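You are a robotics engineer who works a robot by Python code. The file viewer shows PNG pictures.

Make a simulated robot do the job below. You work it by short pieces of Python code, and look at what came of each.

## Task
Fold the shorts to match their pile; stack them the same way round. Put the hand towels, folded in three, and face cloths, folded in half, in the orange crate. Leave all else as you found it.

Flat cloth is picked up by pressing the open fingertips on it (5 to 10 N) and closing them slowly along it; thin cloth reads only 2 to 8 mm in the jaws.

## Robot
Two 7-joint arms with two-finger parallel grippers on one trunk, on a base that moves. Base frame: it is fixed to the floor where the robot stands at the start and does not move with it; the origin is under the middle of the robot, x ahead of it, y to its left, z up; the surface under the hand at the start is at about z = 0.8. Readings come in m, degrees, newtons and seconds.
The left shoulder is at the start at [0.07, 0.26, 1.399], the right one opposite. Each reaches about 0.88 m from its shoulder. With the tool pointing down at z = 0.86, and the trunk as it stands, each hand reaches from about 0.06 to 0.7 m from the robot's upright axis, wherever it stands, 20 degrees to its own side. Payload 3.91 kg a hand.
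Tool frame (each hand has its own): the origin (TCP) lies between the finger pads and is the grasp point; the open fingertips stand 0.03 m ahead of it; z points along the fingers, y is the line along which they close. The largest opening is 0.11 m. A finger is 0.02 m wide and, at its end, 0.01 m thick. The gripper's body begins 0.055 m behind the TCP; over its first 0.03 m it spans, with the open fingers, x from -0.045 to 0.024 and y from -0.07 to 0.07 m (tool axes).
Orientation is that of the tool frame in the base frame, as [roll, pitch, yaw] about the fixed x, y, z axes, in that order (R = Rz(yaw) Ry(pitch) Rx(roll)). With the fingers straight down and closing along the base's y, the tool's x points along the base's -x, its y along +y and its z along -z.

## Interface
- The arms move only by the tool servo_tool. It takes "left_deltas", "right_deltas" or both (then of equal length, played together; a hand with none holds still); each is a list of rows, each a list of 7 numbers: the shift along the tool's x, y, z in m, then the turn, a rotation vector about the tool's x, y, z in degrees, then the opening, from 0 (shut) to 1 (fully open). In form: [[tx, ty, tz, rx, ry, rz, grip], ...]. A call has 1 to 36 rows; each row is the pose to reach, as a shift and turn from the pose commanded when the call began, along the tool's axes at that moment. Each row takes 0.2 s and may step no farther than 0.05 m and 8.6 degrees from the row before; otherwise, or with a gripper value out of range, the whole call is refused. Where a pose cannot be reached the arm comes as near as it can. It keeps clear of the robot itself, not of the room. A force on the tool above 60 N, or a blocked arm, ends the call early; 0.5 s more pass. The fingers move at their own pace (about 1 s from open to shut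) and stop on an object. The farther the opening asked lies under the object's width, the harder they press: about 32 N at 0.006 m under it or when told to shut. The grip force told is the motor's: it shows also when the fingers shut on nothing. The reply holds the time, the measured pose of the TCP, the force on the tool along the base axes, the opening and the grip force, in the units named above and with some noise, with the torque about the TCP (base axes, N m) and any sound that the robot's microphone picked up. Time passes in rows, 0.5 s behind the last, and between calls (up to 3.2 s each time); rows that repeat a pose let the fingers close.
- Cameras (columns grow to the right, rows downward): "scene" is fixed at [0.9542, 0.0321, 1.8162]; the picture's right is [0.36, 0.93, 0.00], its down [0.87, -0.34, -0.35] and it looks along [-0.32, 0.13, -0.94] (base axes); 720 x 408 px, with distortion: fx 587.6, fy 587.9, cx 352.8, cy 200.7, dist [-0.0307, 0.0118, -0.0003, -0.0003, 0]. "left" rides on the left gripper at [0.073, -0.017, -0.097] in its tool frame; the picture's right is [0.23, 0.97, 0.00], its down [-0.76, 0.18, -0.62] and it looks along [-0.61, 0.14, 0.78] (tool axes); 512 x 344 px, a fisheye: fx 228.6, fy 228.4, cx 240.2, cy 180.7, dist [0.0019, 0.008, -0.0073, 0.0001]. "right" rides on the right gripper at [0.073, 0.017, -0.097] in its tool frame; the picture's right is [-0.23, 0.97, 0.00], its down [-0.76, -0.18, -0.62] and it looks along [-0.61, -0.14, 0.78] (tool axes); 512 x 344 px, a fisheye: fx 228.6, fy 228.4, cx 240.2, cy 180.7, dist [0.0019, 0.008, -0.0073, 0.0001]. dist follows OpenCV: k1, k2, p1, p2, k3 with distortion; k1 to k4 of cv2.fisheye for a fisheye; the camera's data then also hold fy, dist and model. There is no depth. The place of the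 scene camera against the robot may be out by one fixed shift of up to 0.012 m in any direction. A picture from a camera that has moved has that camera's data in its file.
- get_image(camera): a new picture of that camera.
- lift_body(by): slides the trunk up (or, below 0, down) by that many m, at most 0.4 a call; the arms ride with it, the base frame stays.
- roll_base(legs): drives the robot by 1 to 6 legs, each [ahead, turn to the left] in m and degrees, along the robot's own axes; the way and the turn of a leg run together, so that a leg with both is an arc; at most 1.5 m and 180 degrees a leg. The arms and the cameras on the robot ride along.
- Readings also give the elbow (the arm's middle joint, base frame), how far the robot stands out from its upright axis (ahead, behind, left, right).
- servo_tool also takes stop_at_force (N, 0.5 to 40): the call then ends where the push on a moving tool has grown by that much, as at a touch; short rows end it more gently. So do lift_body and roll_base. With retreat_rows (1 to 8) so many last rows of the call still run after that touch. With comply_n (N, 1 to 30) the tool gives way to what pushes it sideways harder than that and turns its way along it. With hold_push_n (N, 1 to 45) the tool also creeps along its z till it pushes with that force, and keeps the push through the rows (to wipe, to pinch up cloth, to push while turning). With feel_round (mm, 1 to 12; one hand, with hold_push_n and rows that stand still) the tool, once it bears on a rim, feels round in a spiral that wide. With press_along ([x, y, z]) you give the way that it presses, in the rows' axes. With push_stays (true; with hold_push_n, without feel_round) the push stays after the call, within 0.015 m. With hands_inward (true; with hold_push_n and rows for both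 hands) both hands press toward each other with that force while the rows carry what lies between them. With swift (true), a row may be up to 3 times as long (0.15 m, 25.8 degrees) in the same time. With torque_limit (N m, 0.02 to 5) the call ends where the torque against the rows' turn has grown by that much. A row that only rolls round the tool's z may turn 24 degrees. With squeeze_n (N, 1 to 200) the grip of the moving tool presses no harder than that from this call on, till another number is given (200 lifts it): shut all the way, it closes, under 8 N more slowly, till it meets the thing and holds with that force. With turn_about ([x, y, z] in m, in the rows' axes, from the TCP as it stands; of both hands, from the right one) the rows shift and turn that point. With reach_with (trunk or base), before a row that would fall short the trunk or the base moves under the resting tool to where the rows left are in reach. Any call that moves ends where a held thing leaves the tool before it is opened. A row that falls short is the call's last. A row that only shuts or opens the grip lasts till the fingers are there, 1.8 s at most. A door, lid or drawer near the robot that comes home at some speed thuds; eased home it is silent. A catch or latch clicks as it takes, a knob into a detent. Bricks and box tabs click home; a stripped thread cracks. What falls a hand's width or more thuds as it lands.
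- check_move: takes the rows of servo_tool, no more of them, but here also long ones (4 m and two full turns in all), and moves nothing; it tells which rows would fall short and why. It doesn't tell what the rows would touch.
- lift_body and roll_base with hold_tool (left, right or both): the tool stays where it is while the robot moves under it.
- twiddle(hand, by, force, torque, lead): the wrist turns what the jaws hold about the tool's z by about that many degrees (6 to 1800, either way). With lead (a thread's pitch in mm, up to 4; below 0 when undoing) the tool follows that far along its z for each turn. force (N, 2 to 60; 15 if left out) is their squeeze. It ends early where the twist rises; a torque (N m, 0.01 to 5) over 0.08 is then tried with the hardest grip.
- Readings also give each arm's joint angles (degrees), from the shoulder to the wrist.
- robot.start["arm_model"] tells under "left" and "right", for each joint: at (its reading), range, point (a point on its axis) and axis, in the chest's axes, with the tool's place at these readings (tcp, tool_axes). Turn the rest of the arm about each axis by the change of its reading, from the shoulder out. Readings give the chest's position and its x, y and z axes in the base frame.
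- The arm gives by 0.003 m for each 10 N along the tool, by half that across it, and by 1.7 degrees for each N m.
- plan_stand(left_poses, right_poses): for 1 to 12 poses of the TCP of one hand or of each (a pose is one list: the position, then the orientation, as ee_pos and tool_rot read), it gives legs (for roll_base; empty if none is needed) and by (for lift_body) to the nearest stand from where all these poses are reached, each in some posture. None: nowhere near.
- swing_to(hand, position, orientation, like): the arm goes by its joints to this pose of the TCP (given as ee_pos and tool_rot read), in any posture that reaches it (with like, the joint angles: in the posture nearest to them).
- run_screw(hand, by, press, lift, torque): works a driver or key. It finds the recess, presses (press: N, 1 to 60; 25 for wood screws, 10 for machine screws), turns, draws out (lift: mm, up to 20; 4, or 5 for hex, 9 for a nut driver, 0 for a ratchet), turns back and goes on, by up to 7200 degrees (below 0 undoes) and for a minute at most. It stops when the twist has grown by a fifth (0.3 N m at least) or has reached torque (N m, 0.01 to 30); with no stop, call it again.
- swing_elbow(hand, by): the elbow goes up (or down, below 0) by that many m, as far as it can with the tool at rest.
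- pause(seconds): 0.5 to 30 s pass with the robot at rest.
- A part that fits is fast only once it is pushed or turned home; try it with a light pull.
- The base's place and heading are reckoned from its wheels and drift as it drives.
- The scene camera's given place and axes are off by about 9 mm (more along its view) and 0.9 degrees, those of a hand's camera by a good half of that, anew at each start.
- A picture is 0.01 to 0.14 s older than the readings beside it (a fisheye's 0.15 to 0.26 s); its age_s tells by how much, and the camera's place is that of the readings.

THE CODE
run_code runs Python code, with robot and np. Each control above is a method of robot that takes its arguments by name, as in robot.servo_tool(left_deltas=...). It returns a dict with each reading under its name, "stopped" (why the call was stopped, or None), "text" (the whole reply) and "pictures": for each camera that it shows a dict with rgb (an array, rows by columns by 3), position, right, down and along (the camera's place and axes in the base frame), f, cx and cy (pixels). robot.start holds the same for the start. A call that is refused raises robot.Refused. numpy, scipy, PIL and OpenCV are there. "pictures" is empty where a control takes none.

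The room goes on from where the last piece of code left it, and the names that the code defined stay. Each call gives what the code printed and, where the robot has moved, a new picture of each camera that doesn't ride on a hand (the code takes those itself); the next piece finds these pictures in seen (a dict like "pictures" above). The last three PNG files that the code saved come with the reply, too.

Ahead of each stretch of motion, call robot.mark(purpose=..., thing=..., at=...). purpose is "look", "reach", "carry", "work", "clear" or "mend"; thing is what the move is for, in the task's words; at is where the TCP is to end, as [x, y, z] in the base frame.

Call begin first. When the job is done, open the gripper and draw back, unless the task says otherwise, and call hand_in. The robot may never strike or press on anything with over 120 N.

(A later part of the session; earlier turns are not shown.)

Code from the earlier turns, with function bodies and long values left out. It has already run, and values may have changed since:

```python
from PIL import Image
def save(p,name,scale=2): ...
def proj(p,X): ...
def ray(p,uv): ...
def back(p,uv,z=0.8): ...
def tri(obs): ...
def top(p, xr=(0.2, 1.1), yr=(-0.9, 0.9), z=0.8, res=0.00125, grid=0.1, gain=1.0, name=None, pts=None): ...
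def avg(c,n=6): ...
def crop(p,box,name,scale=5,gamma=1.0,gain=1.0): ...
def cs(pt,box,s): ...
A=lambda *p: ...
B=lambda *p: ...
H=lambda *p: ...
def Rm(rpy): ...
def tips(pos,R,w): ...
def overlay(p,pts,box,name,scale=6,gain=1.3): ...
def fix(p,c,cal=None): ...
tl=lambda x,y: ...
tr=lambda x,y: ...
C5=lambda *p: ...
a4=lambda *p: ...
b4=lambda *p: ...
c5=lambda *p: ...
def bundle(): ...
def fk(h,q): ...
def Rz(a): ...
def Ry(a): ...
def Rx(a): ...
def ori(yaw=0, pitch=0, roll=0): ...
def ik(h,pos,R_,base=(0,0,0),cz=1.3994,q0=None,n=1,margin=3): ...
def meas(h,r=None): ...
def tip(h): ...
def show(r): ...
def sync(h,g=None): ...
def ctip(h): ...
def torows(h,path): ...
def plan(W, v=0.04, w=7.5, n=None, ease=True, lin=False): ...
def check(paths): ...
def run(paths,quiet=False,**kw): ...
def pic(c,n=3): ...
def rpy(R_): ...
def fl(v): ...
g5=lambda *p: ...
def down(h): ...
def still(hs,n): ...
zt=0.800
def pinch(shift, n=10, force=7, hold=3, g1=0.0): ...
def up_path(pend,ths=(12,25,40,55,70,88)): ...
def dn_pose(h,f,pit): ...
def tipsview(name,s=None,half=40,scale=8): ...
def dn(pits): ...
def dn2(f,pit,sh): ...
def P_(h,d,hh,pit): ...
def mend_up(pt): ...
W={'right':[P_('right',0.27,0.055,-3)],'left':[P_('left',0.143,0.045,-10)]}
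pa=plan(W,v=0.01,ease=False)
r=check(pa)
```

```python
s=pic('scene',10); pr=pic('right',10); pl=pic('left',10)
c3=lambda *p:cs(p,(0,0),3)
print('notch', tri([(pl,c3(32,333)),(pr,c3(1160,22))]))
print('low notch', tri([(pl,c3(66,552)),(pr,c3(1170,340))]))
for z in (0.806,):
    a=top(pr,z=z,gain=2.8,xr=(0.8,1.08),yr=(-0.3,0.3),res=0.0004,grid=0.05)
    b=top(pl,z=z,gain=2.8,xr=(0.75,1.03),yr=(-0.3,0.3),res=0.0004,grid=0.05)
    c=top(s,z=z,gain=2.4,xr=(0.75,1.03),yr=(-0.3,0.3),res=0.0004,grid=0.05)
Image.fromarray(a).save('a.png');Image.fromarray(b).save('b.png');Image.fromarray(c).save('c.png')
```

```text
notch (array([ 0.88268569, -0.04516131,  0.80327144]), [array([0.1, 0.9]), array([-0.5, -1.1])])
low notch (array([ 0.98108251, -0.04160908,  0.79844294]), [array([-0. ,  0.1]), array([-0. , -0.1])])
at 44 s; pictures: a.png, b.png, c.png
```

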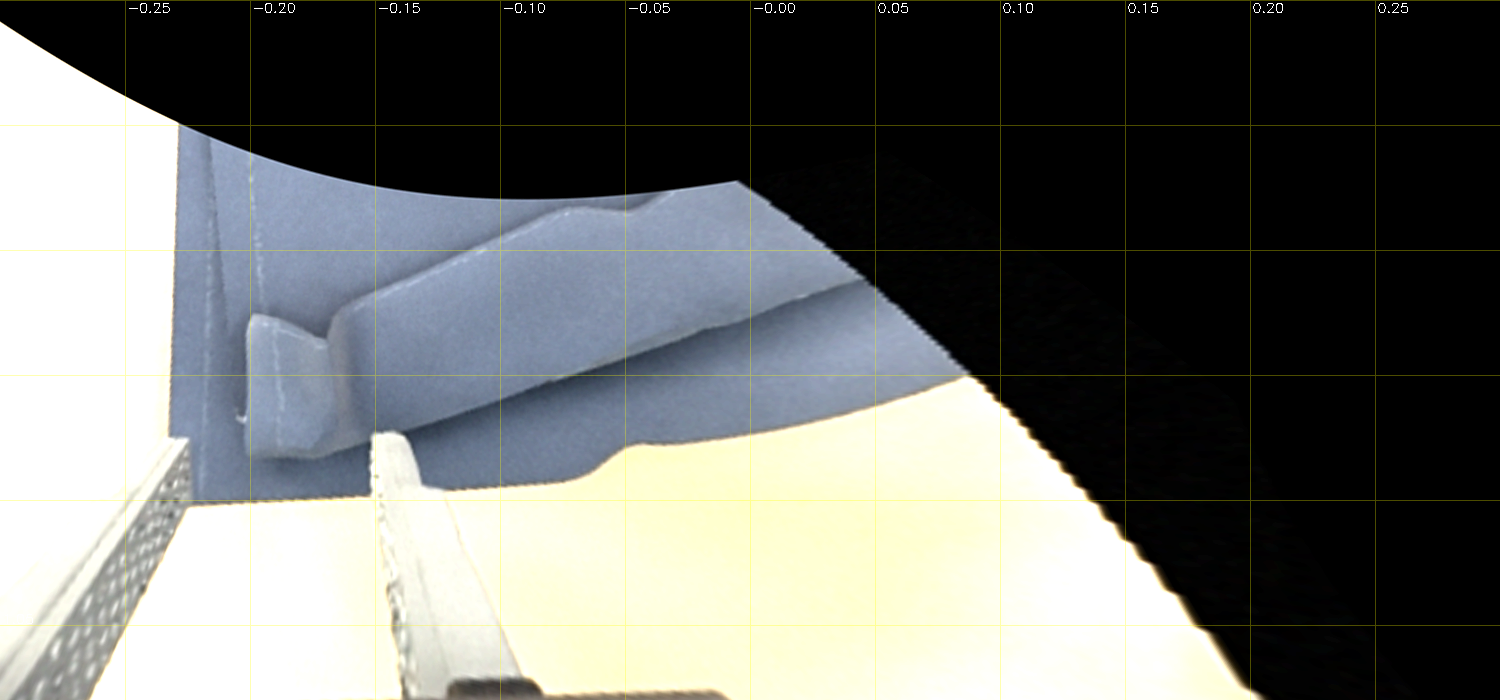

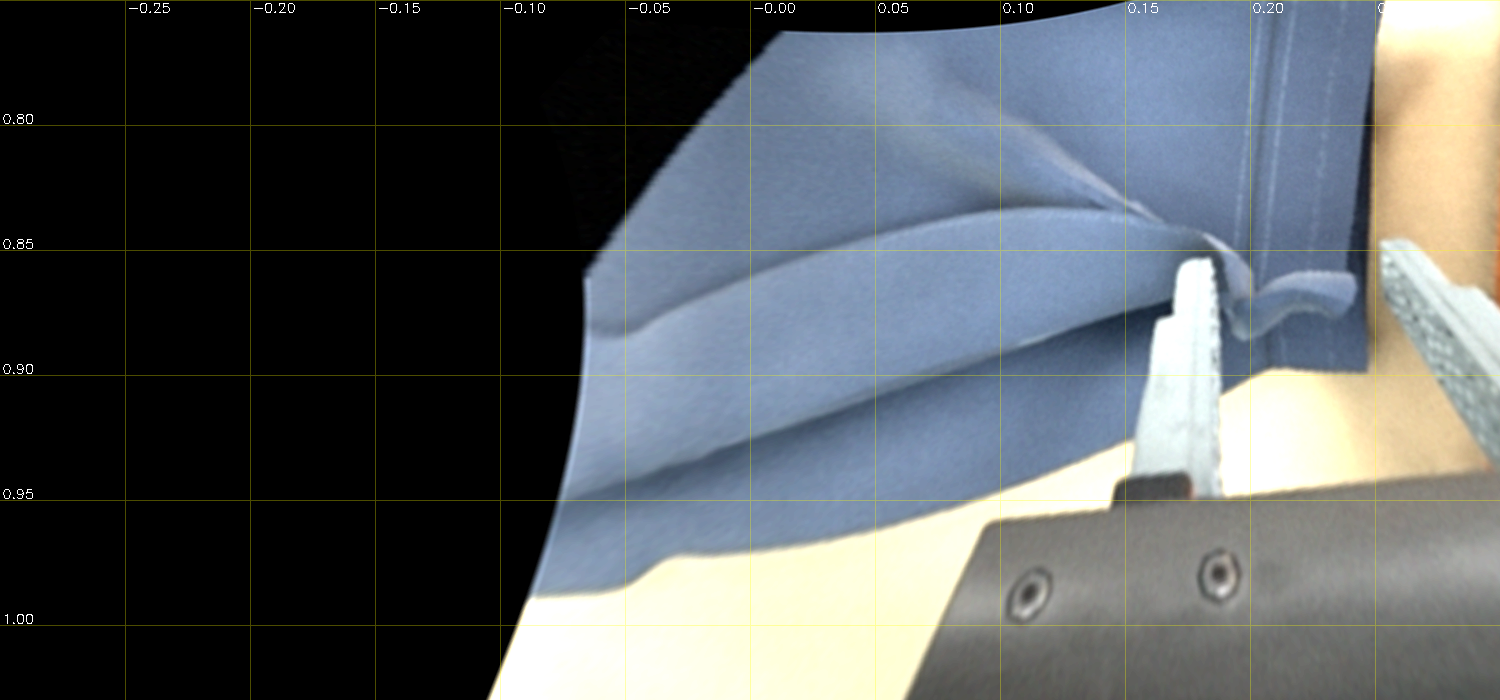

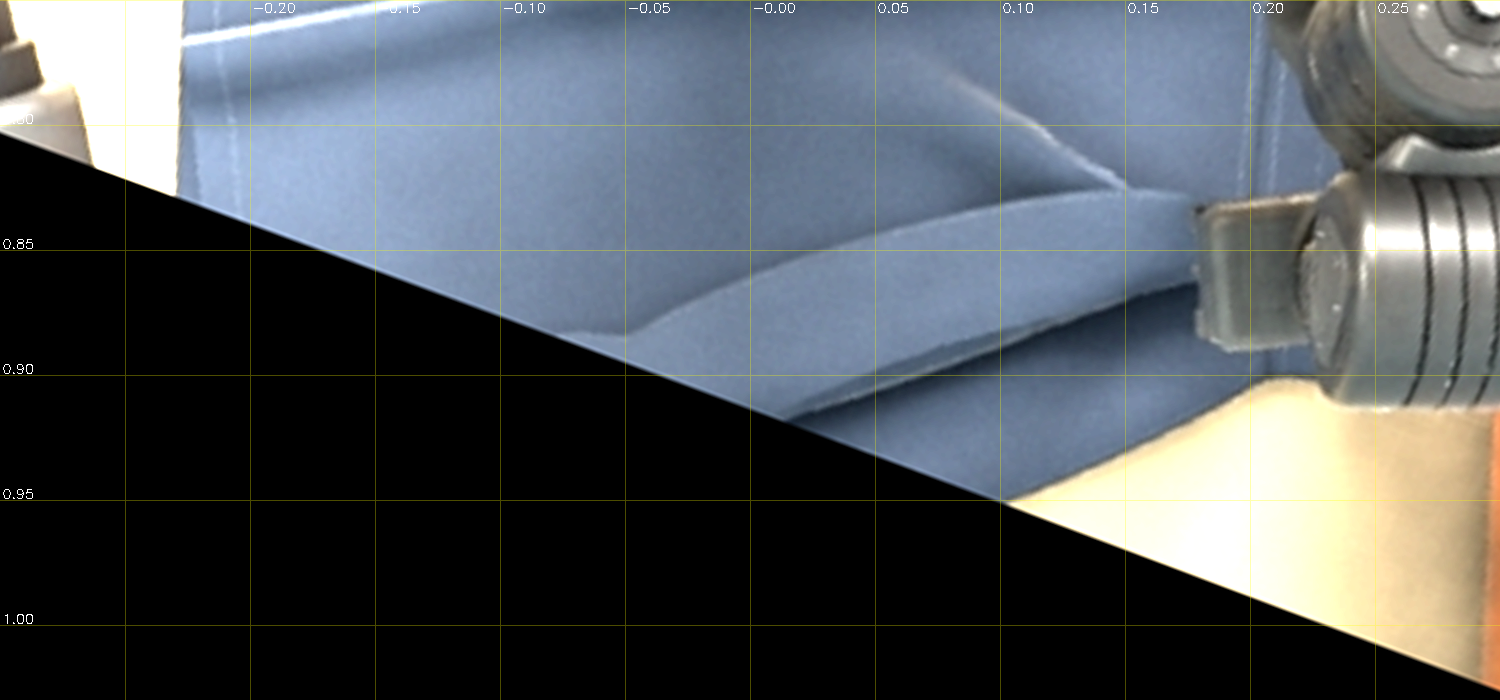

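```python
oR,oL=ori(18,15),ori(13,15); g=0.07/0.11
sR=np.array([0.914,-0.097,zt]); sL=np.array([0.853,0.09,zt])
W={'right':[(sR+[0.01,-0.01,0.045],oR,g),(sR+[0,0,0.018],oR,g)],'left':[(sL+[0,0.015,0.048],oL,g),(sL+[0,0,0.02],oL,g)]}
pa=plan(W,v=0.025); r=check(pa)
if 'every row' in r['text']:
    robot.mark(purpose='mend',thing='shorts',at=fl(sR+[0.1,0.03,0.04]))
    run(pa)
    run(still(['left','right'],6),hold_push_n=1.5,press_along=down('left'))
    crop(pic('left'),(0,0,512,260),'left.png',3,0.9,2.2);crop(pic('right'),(0,0,512,260),'right.png',3,0.9,2.2)
```

```text
8 rows: every row is in reach
t=46.1 stopped: None base [0.3242, -0.0028, -0.8] chest z 1.3992
  left tip [0.8557 0.09   0.8184] rot [179.9, 14.8, -167.0] F [-0.2, 0.0, 0.3] w 0.0701 gf 0.0 q [17.3, 0.3, -34.7, 78.4, 8.6, -82.7, 39.5] el [0.536, 0.239, 1.046]
  right tip [ 0.9166 -0.0969  0.8162] rot [-179.9, 14.7, -162.0] F [-0.3, 0.0, -0.2] w 0.0695 gf 0.0 q [25.8, -3.0, -21.0, 63.0, -19.4, -72.5, 21.7] el [0.583, -0.235, 1.072]
  > left joints allow a turn about the tool's z of: [360.0, -70.0]
  > right joints allow a turn about the tool's z of: [60.0, -320.0]
t=47.5 stopped: None base [0.3242, -0.0028, -0.8] chest z 1.3993
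  left tip [0.8556 0.0899 0.8162] rot [179.9, 14.8, -167.0] F [-0.3, -0.1, 0.4] w 0.0701 gf 0.0 q [17.3, 0.2, -34.7, 78.0, 8.5, -82.2, 39.5] el [0.536, 0.239, 1.046]
  right tip [ 0.9167 -0.097   0.8129] rot [-179.9, 14.8, -162.1] F [-0.4, 0.0, 0.1] w 0.0695 gf 0.0 q [25.9, -2.9, -21.3, 62.2, -19.1, -71.7, 21.6] el [0.584, -0.235, 1.073]
  > left joints allow a turn about the tool's z of: [360.0, -70.0]
  > right joints allow a turn about the tool's z of: [60.0, -320.0]
at 48 s; pictures: scene, left.png, right.png
```

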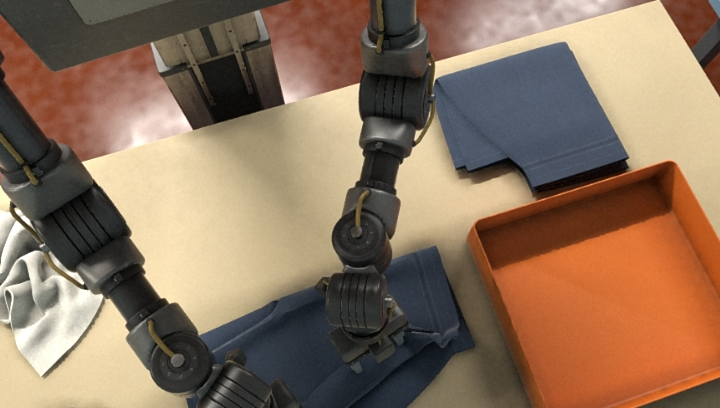

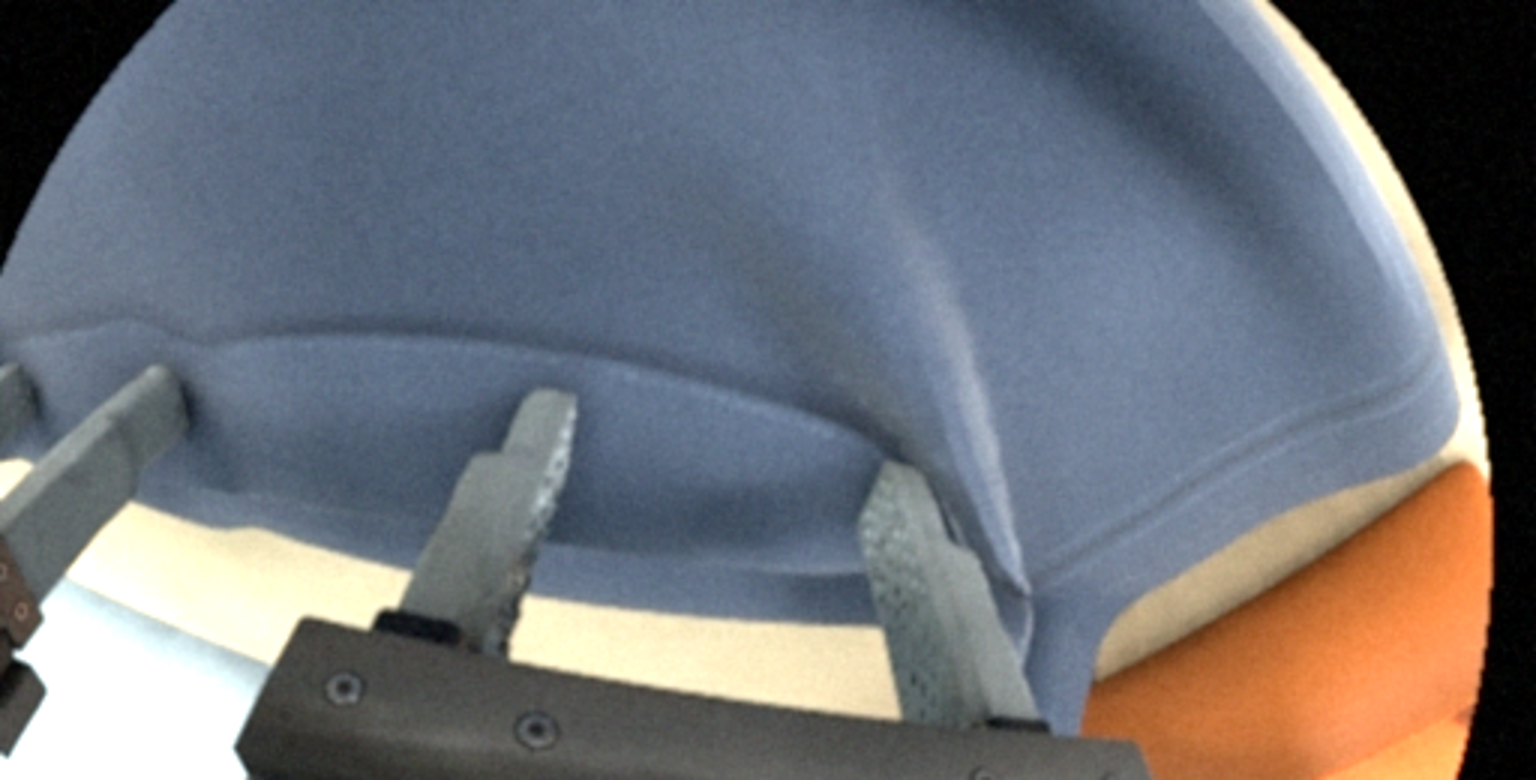

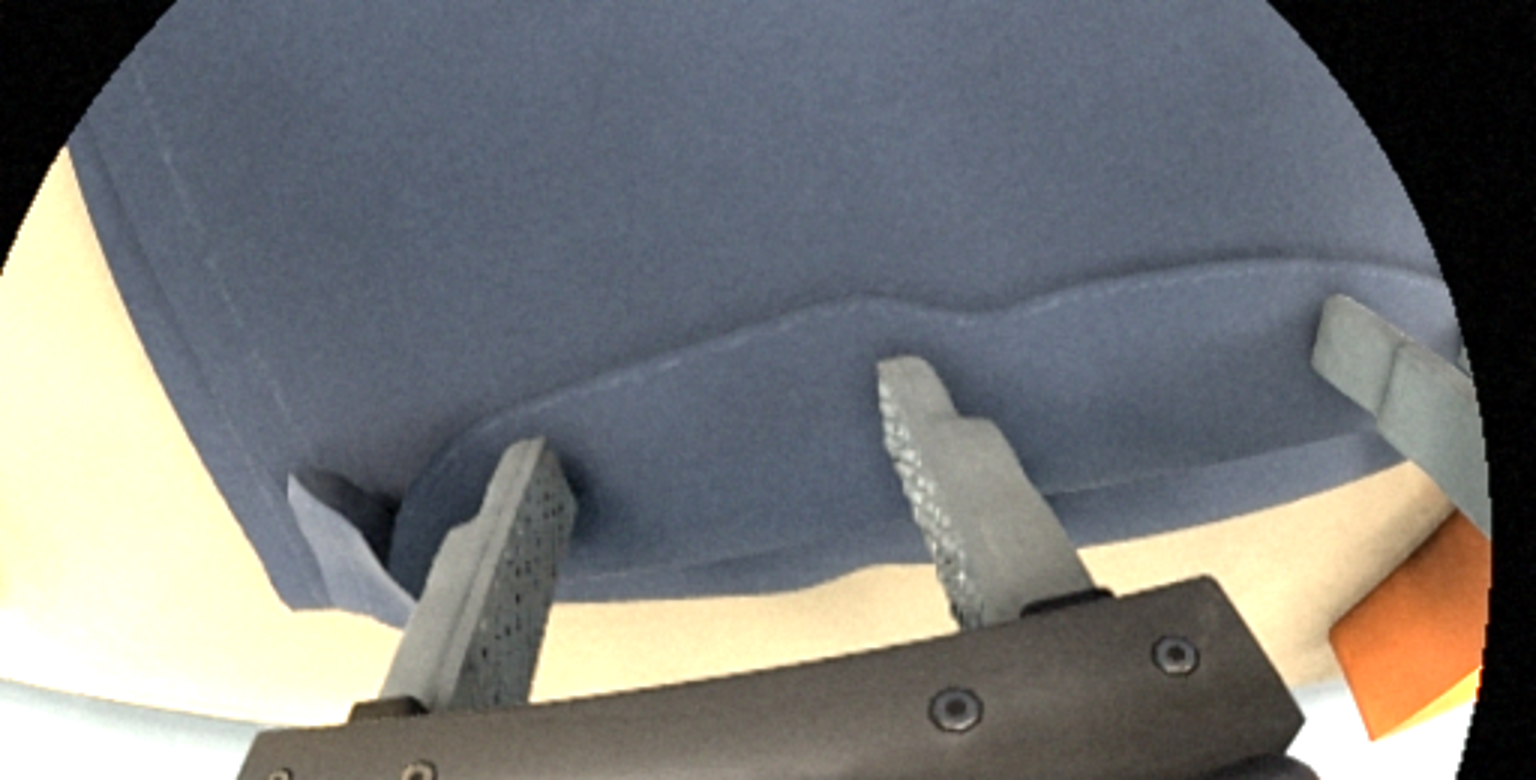

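```python
dR=Rz(18)@[1,0,0]; dL=Rz(15)@[1,0,0]
tR=ctip('right');tL=ctip('left')
def zz(p,z): q=np.array(p,float); q[2]=z; return q
W={'right':[(zz(tR,0.8095),oR,g),(zz(tR+dR*0.05,0.8095),oR,g)],'left':[(zz(tL,0.810),oL,g),(zz(tL+dL*0.05,0.810),oL,g)]}
pa=plan(W,v=0.008,lin=True,ease=False); run(pa)
crop(pic('left'),(0,0,512,260),'left.png',3,0.9,2.2);crop(pic('right'),(0,0,512,260),'right.png',3,0.9,2.2)
```

```text
t=49.5 stopped: None base [0.3242, -0.0028, -0.8] chest z 1.3993
  left tip [0.9032 0.103  0.81  ] rot [180.0, 14.7, -167.0] F [-1.0, -0.5, 1.7] w 0.07 gf 0.1 q [22.8, -2.5, -28.5, 66.8, 5.3, -77.1, 36.7] el [0.571, 0.224, 1.062]
  right tip [ 0.964  -0.0815  0.81  ] rot [179.7, 15.0, -162.1] F [-1.5, 0.0, 1.1] w 0.0695 gf 0.0 q [36.1, -6.4, -21.9, 43.1, -15.9, -63.0, 19.0] el [0.637, -0.213, 1.114]
  > left joints allow a turn about the tool's z of: [350.0, -50.0]
  > right joints allow a turn about the tool's z of: [60.0, -310.0]
at 50 s; pictures: scene, left.png, right.png
```

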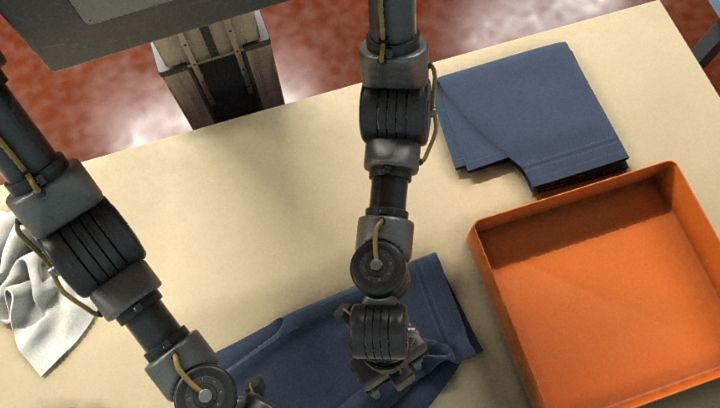

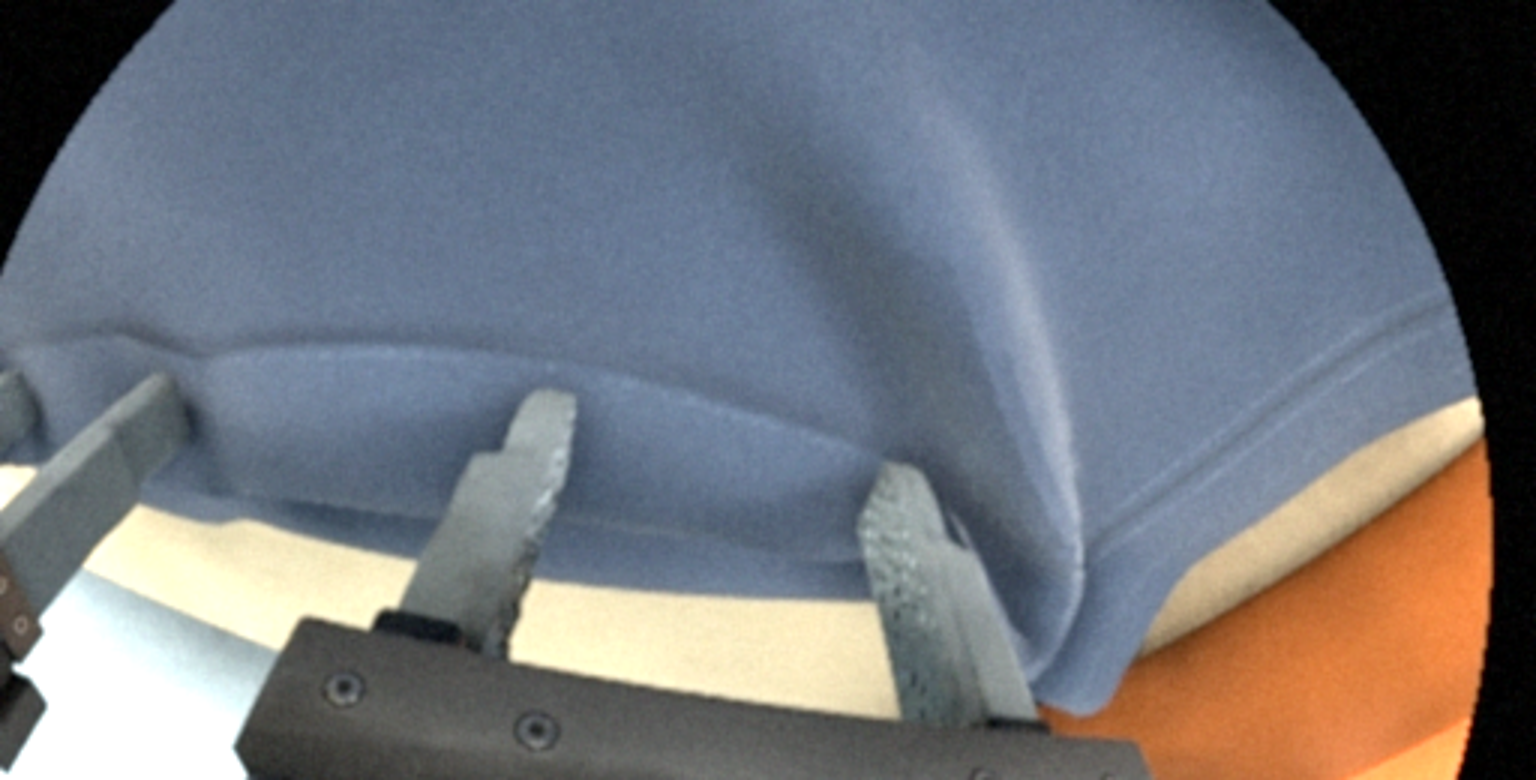

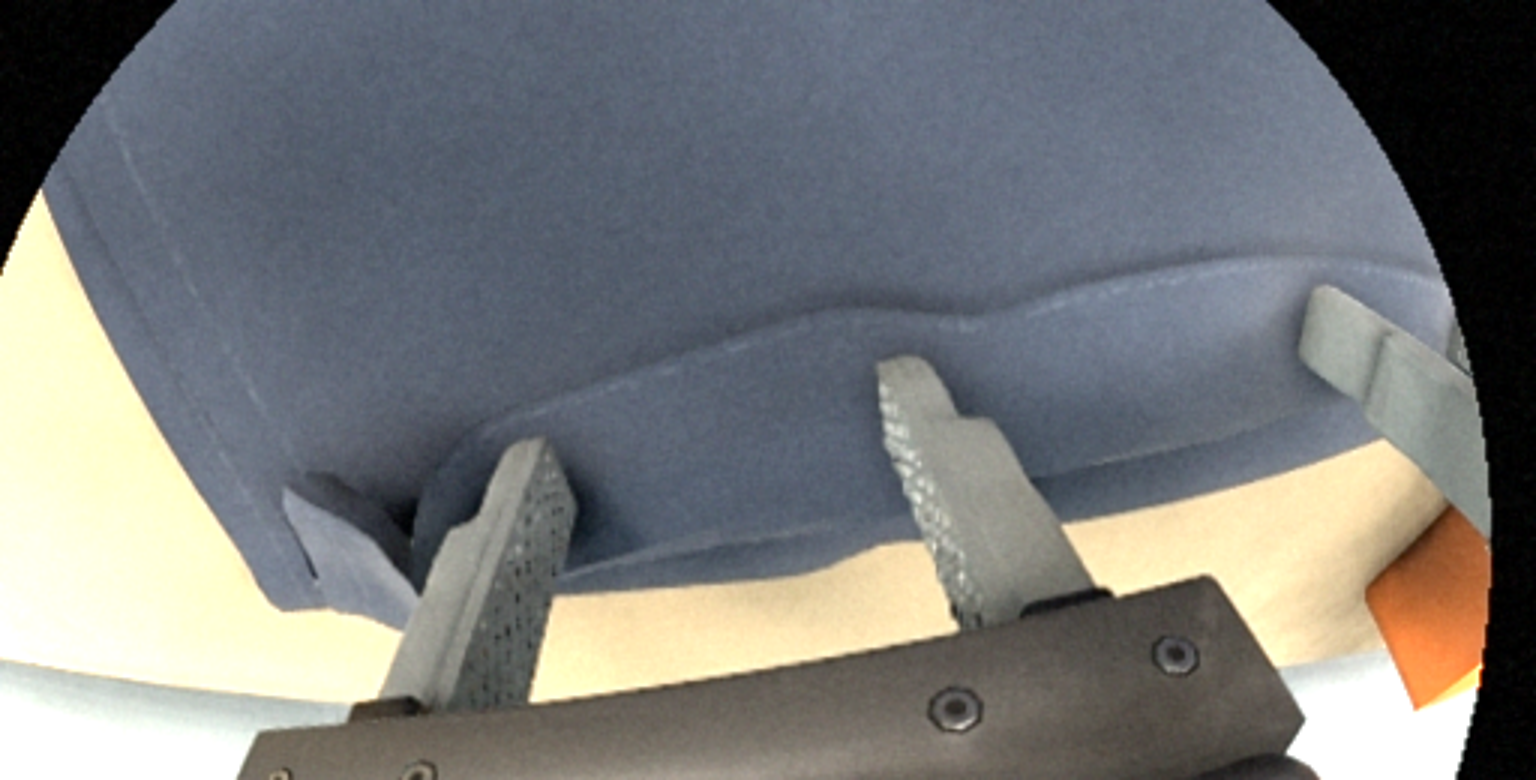

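```python
top(pic('scene',6),z=0.805,name='t_scene.png',gain=2.2,xr=(0.6,1.05),yr=(-0.35,0.35),res=0.0005,grid=0.05);
oL=ori(5,25); tL=ctip('left'); hL=np.array([0.795,0.06,zt])
W={'left':[(tL+[-0.005,0,0.025],ori(12,16),0.7),(hL+[0.03,0.01,0.045],oL,0.9),(hL+[0,0,0.022],oL,0.9)]}
pa=plan(W,v=0.025); r=check(pa)
```

```text
8 rows: every row is in reach
at 50 s; pictures: scene, t_scene.png
```

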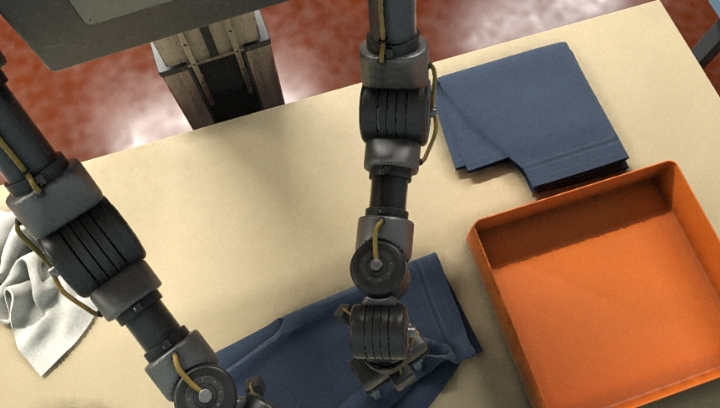

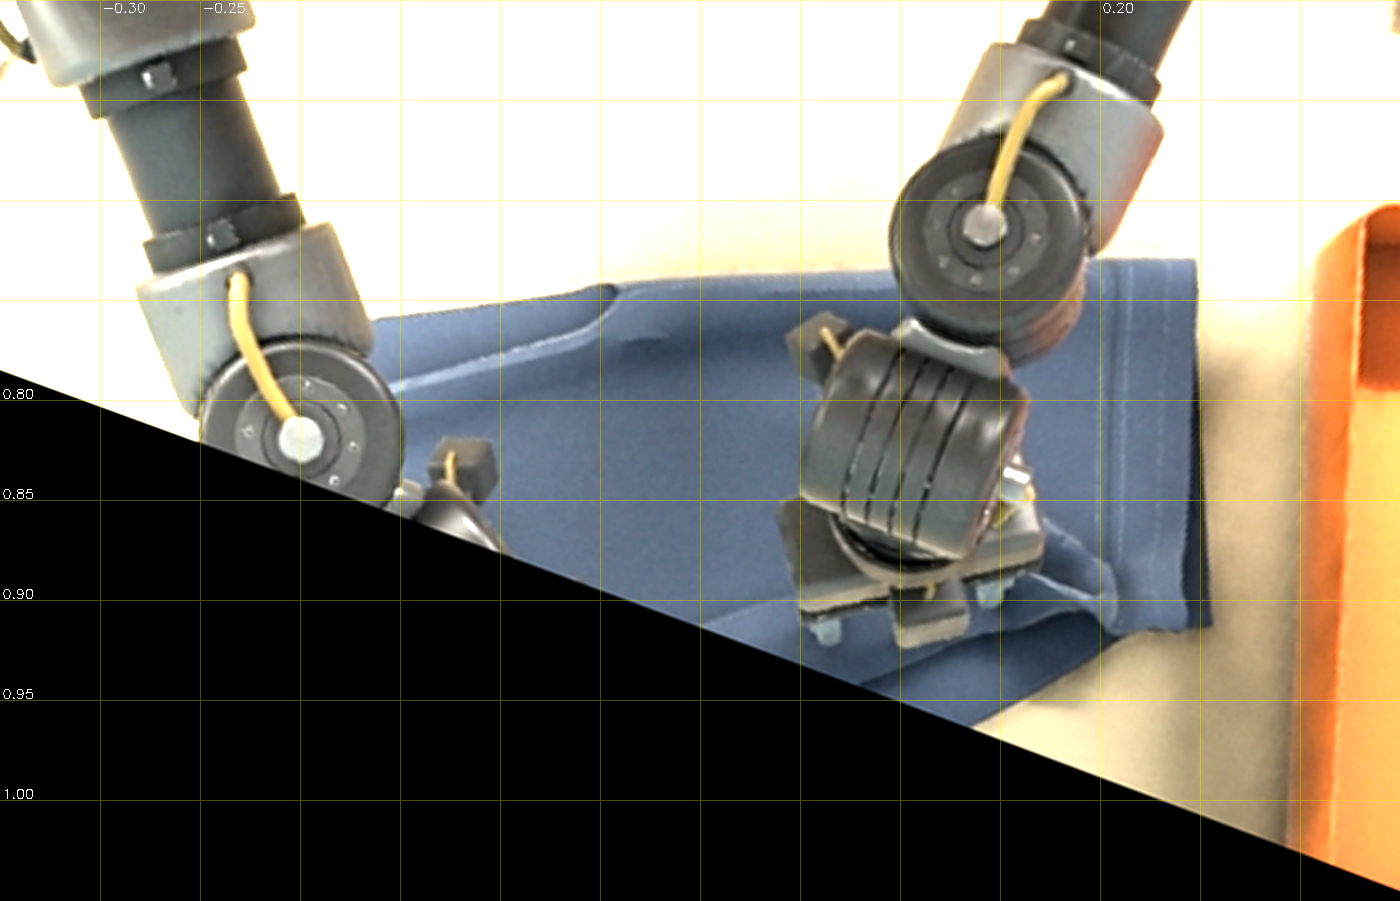

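```python
run(pa,quiet=True)
t0=ctip('left')
rows=[(t0,oL,0.9)]*6+[(t0-dL*0.06*k/8,oL,0.9) for k in range(1,9)]
run({'left':rows},hold_push_n=6,press_along=down('left'))
crop(pic('left'),(0,0,512,260),'left.png',3,0.9,2.2);crop(pic('right'),(0,0,512,260),'right.png',3,0.9,2.2)
```

```text
t=54.9 stopped: None base [0.3242, -0.0028, -0.8] chest z 1.3992
  left tip [0.7393 0.0445 0.8089] rot [-179.9, 25.7, -174.6] F [3.8, -0.4, 5.7] w 0.099 gf 0.1 q [18.5, 13.3, -77.2, 94.0, 29.5, -80.8, 54.1] el [0.526, 0.313, 1.046]
  right tip [ 0.9636 -0.0815  0.81  ] rot [179.6, 15.0, -162.1] F [-2.1, 0.7, 1.9] w 0.0694 gf 0.1 q [36.1, -6.4, -21.9, 43.2, -16.0, -63.0, 19.1] el [0.637, -0.213, 1.113]
  > left joints allow a turn about the tool's z of: [360.0, -130.0]
at 55 s; pictures: scene, left.png, right.png
```

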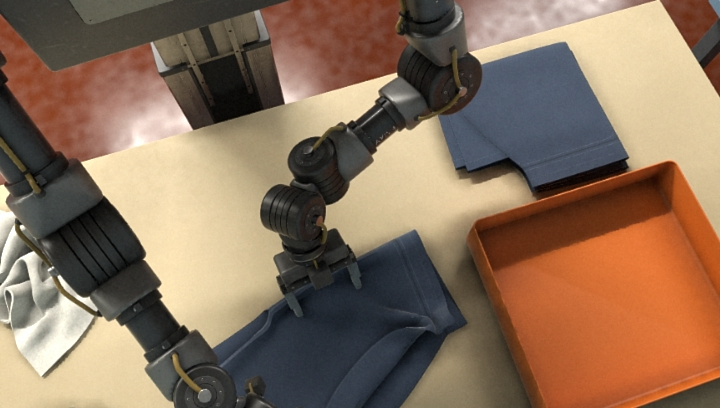

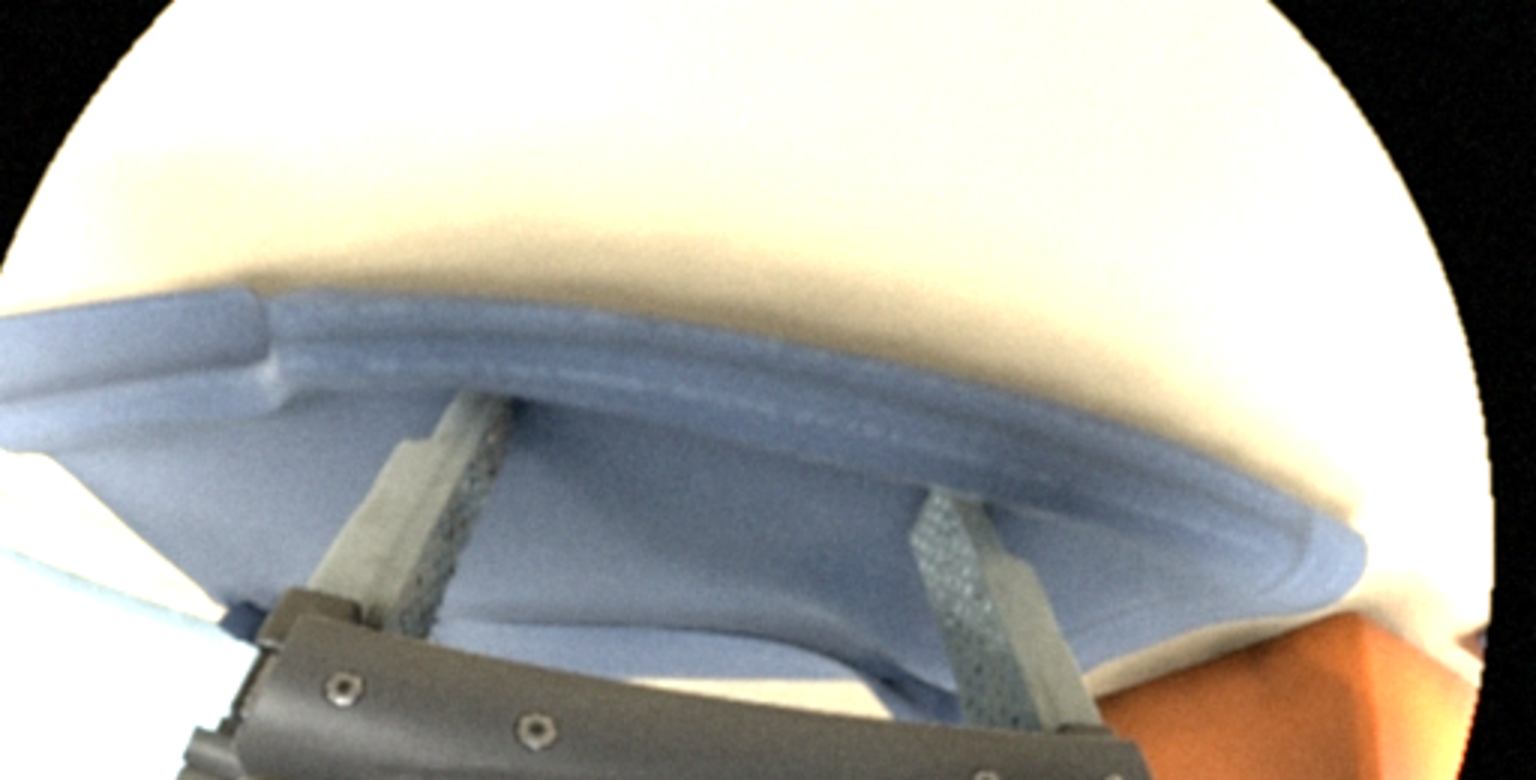

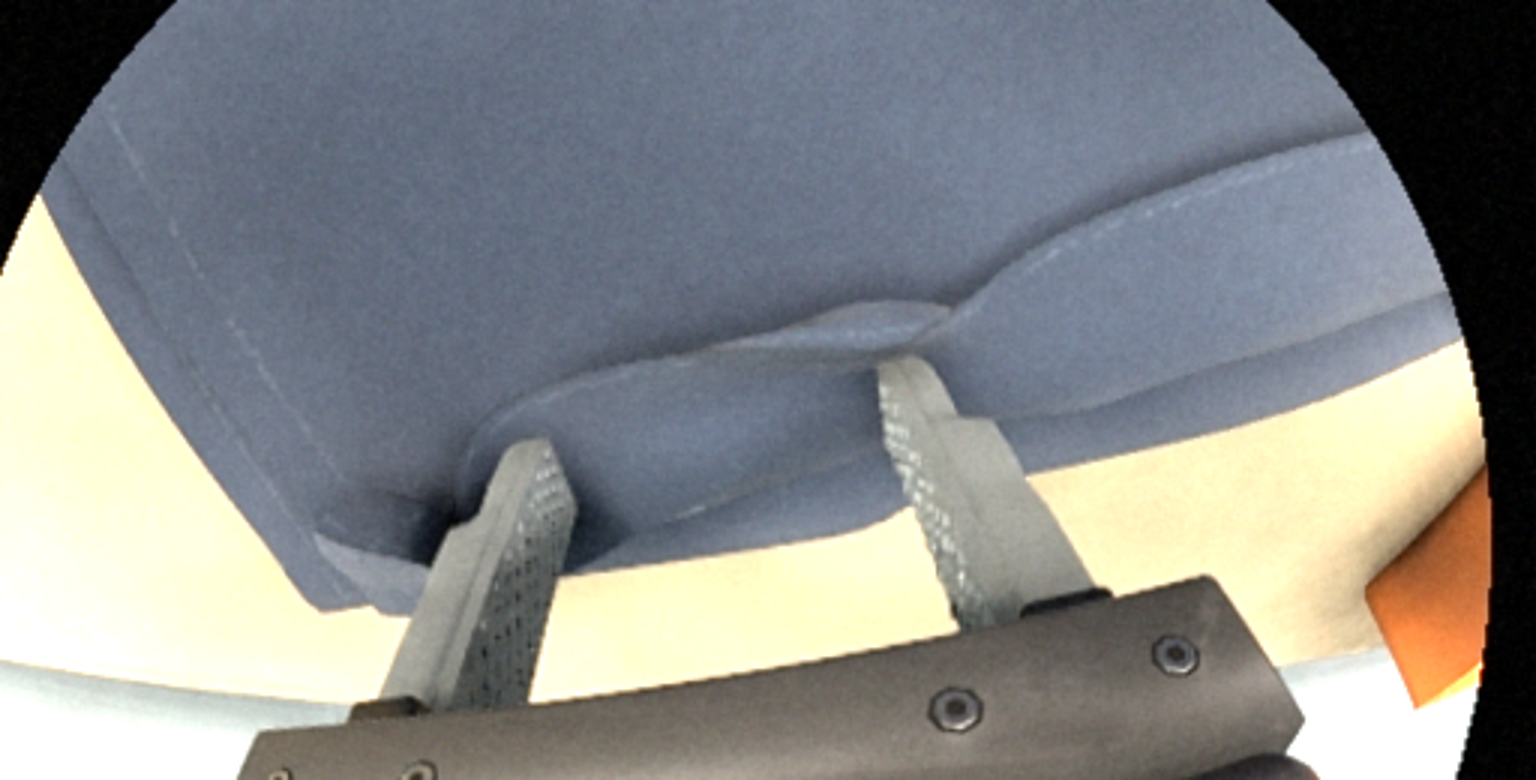

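```python
s=pic('scene',6); pr=pic('right',6)
top(s,z=0.805,name='t_scene.png',gain=2.2,xr=(0.6,1.05),yr=(-0.35,0.35),res=0.0005,grid=0.05);
top(pr,z=0.805,gain=2.8,xr=(0.8,1.12),yr=(-0.3,0.3),res=0.0004,grid=0.05,name='a.png');
```

```text
at 55 s; pictures: t_scene.png, a.png
```

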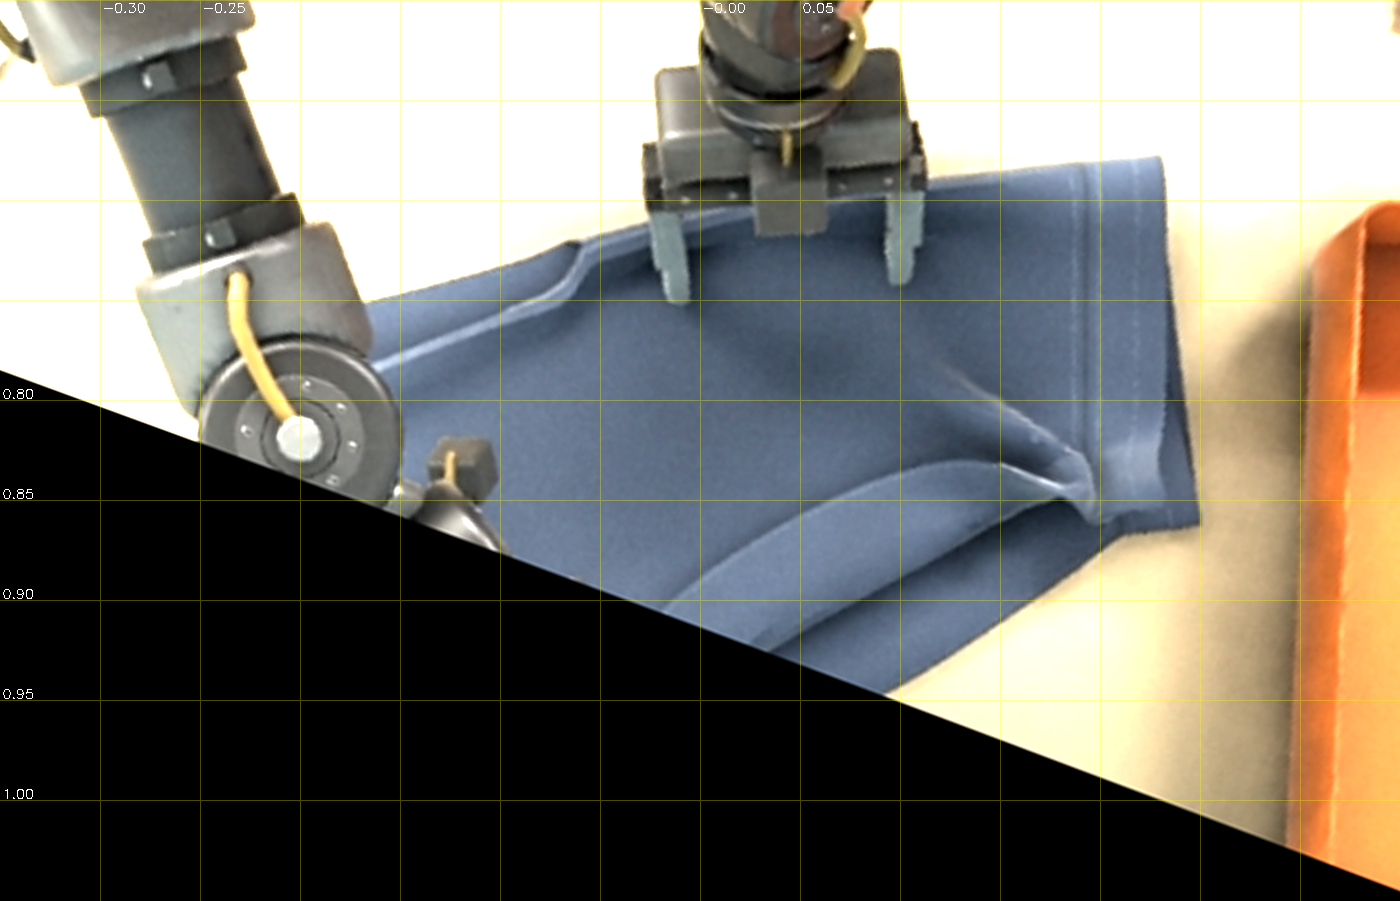

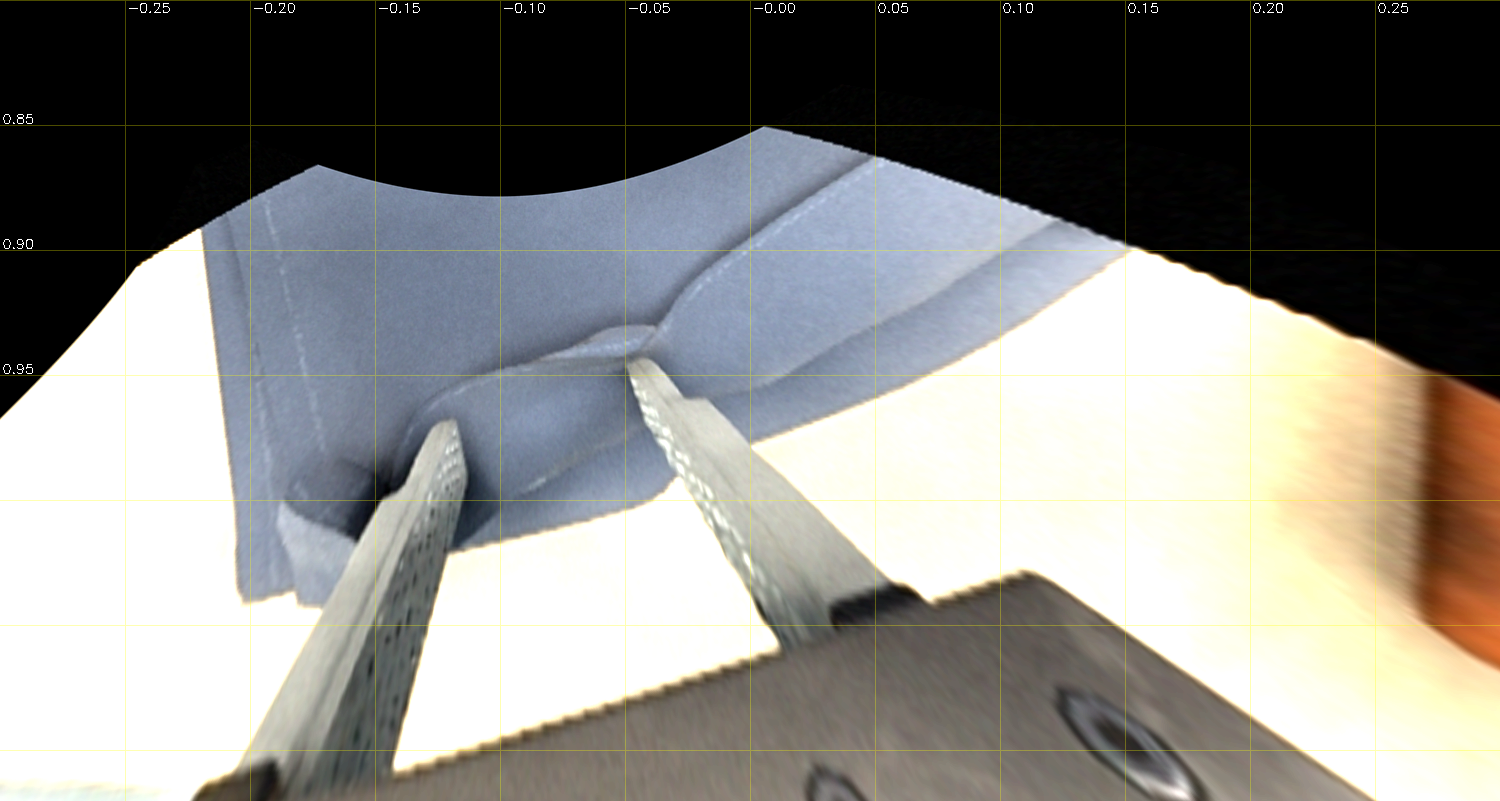

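```python
tR=ctip('right');tL=ctip('left'); tL[2]-=0.0012
oR2=ori(20,0); oL2=ori(0,25)
W={'right':[(tR+[0,0,0.028],ori(18,14),0.6),(np.array([0.89,-0.10,0.85]),ori(19,6),0.5),(np.array([0.83,-0.10,0.85]),oR2,0.45)],
   'left':[(tL,oL,0.9),(tL+[-0.045,0,0],ori(2,25),0.9),(tL+[-0.08,0,0],oL2,0.9)]}
pa=plan(W,v=0.018); r=check(pa)
if 'every row' in r['text']:
    run(pa)
    s=pic('scene',6); pr=pic('right',6)
    top(s,z=0.805,name='t_scene.png',gain=2.2,xr=(0.55,1.05),yr=(-0.35,0.35),res=0.0005,grid=0.05);
    top(pr,z=0.805,gain=2.8,xr=(0.72,1.04),yr=(-0.3,0.3),res=0.0004,grid=0.05,name='a.png');crop(pr,(0,0,512,260),'right.png',3,0.9,2.4)
```

```text
12 rows: every row is in reach
t=57.9 stopped: None base [0.3242, -0.0028, -0.8] chest z 1.3992
  left tip [0.6584 0.0448 0.8085] rot [-179.9, 24.5, 180.0] F [2.4, -0.5, 6.3] w 0.099 gf 0.1 q [23.8, 17.5, -98.7, 102.8, 37.9, -84.7, 61.3] el [0.546, 0.339, 1.059]
  right tip [ 0.8297 -0.101   0.8497] rot [179.9, 0.1, -160.0] F [-0.1, -0.2, -0.1] w 0.0495 gf 0.0 q [18.8, -8.5, -11.7, 77.9, -26.9, -98.9, 19.6] el [0.542, -0.203, 1.056]
  > left joints allow a turn about the tool's z of: [360.0, -190.0]
  > right joints allow a turn about the tool's z of: [240.0, -20.0]
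at 58 s; pictures: scene, t_scene.png, a.png, right.png
```

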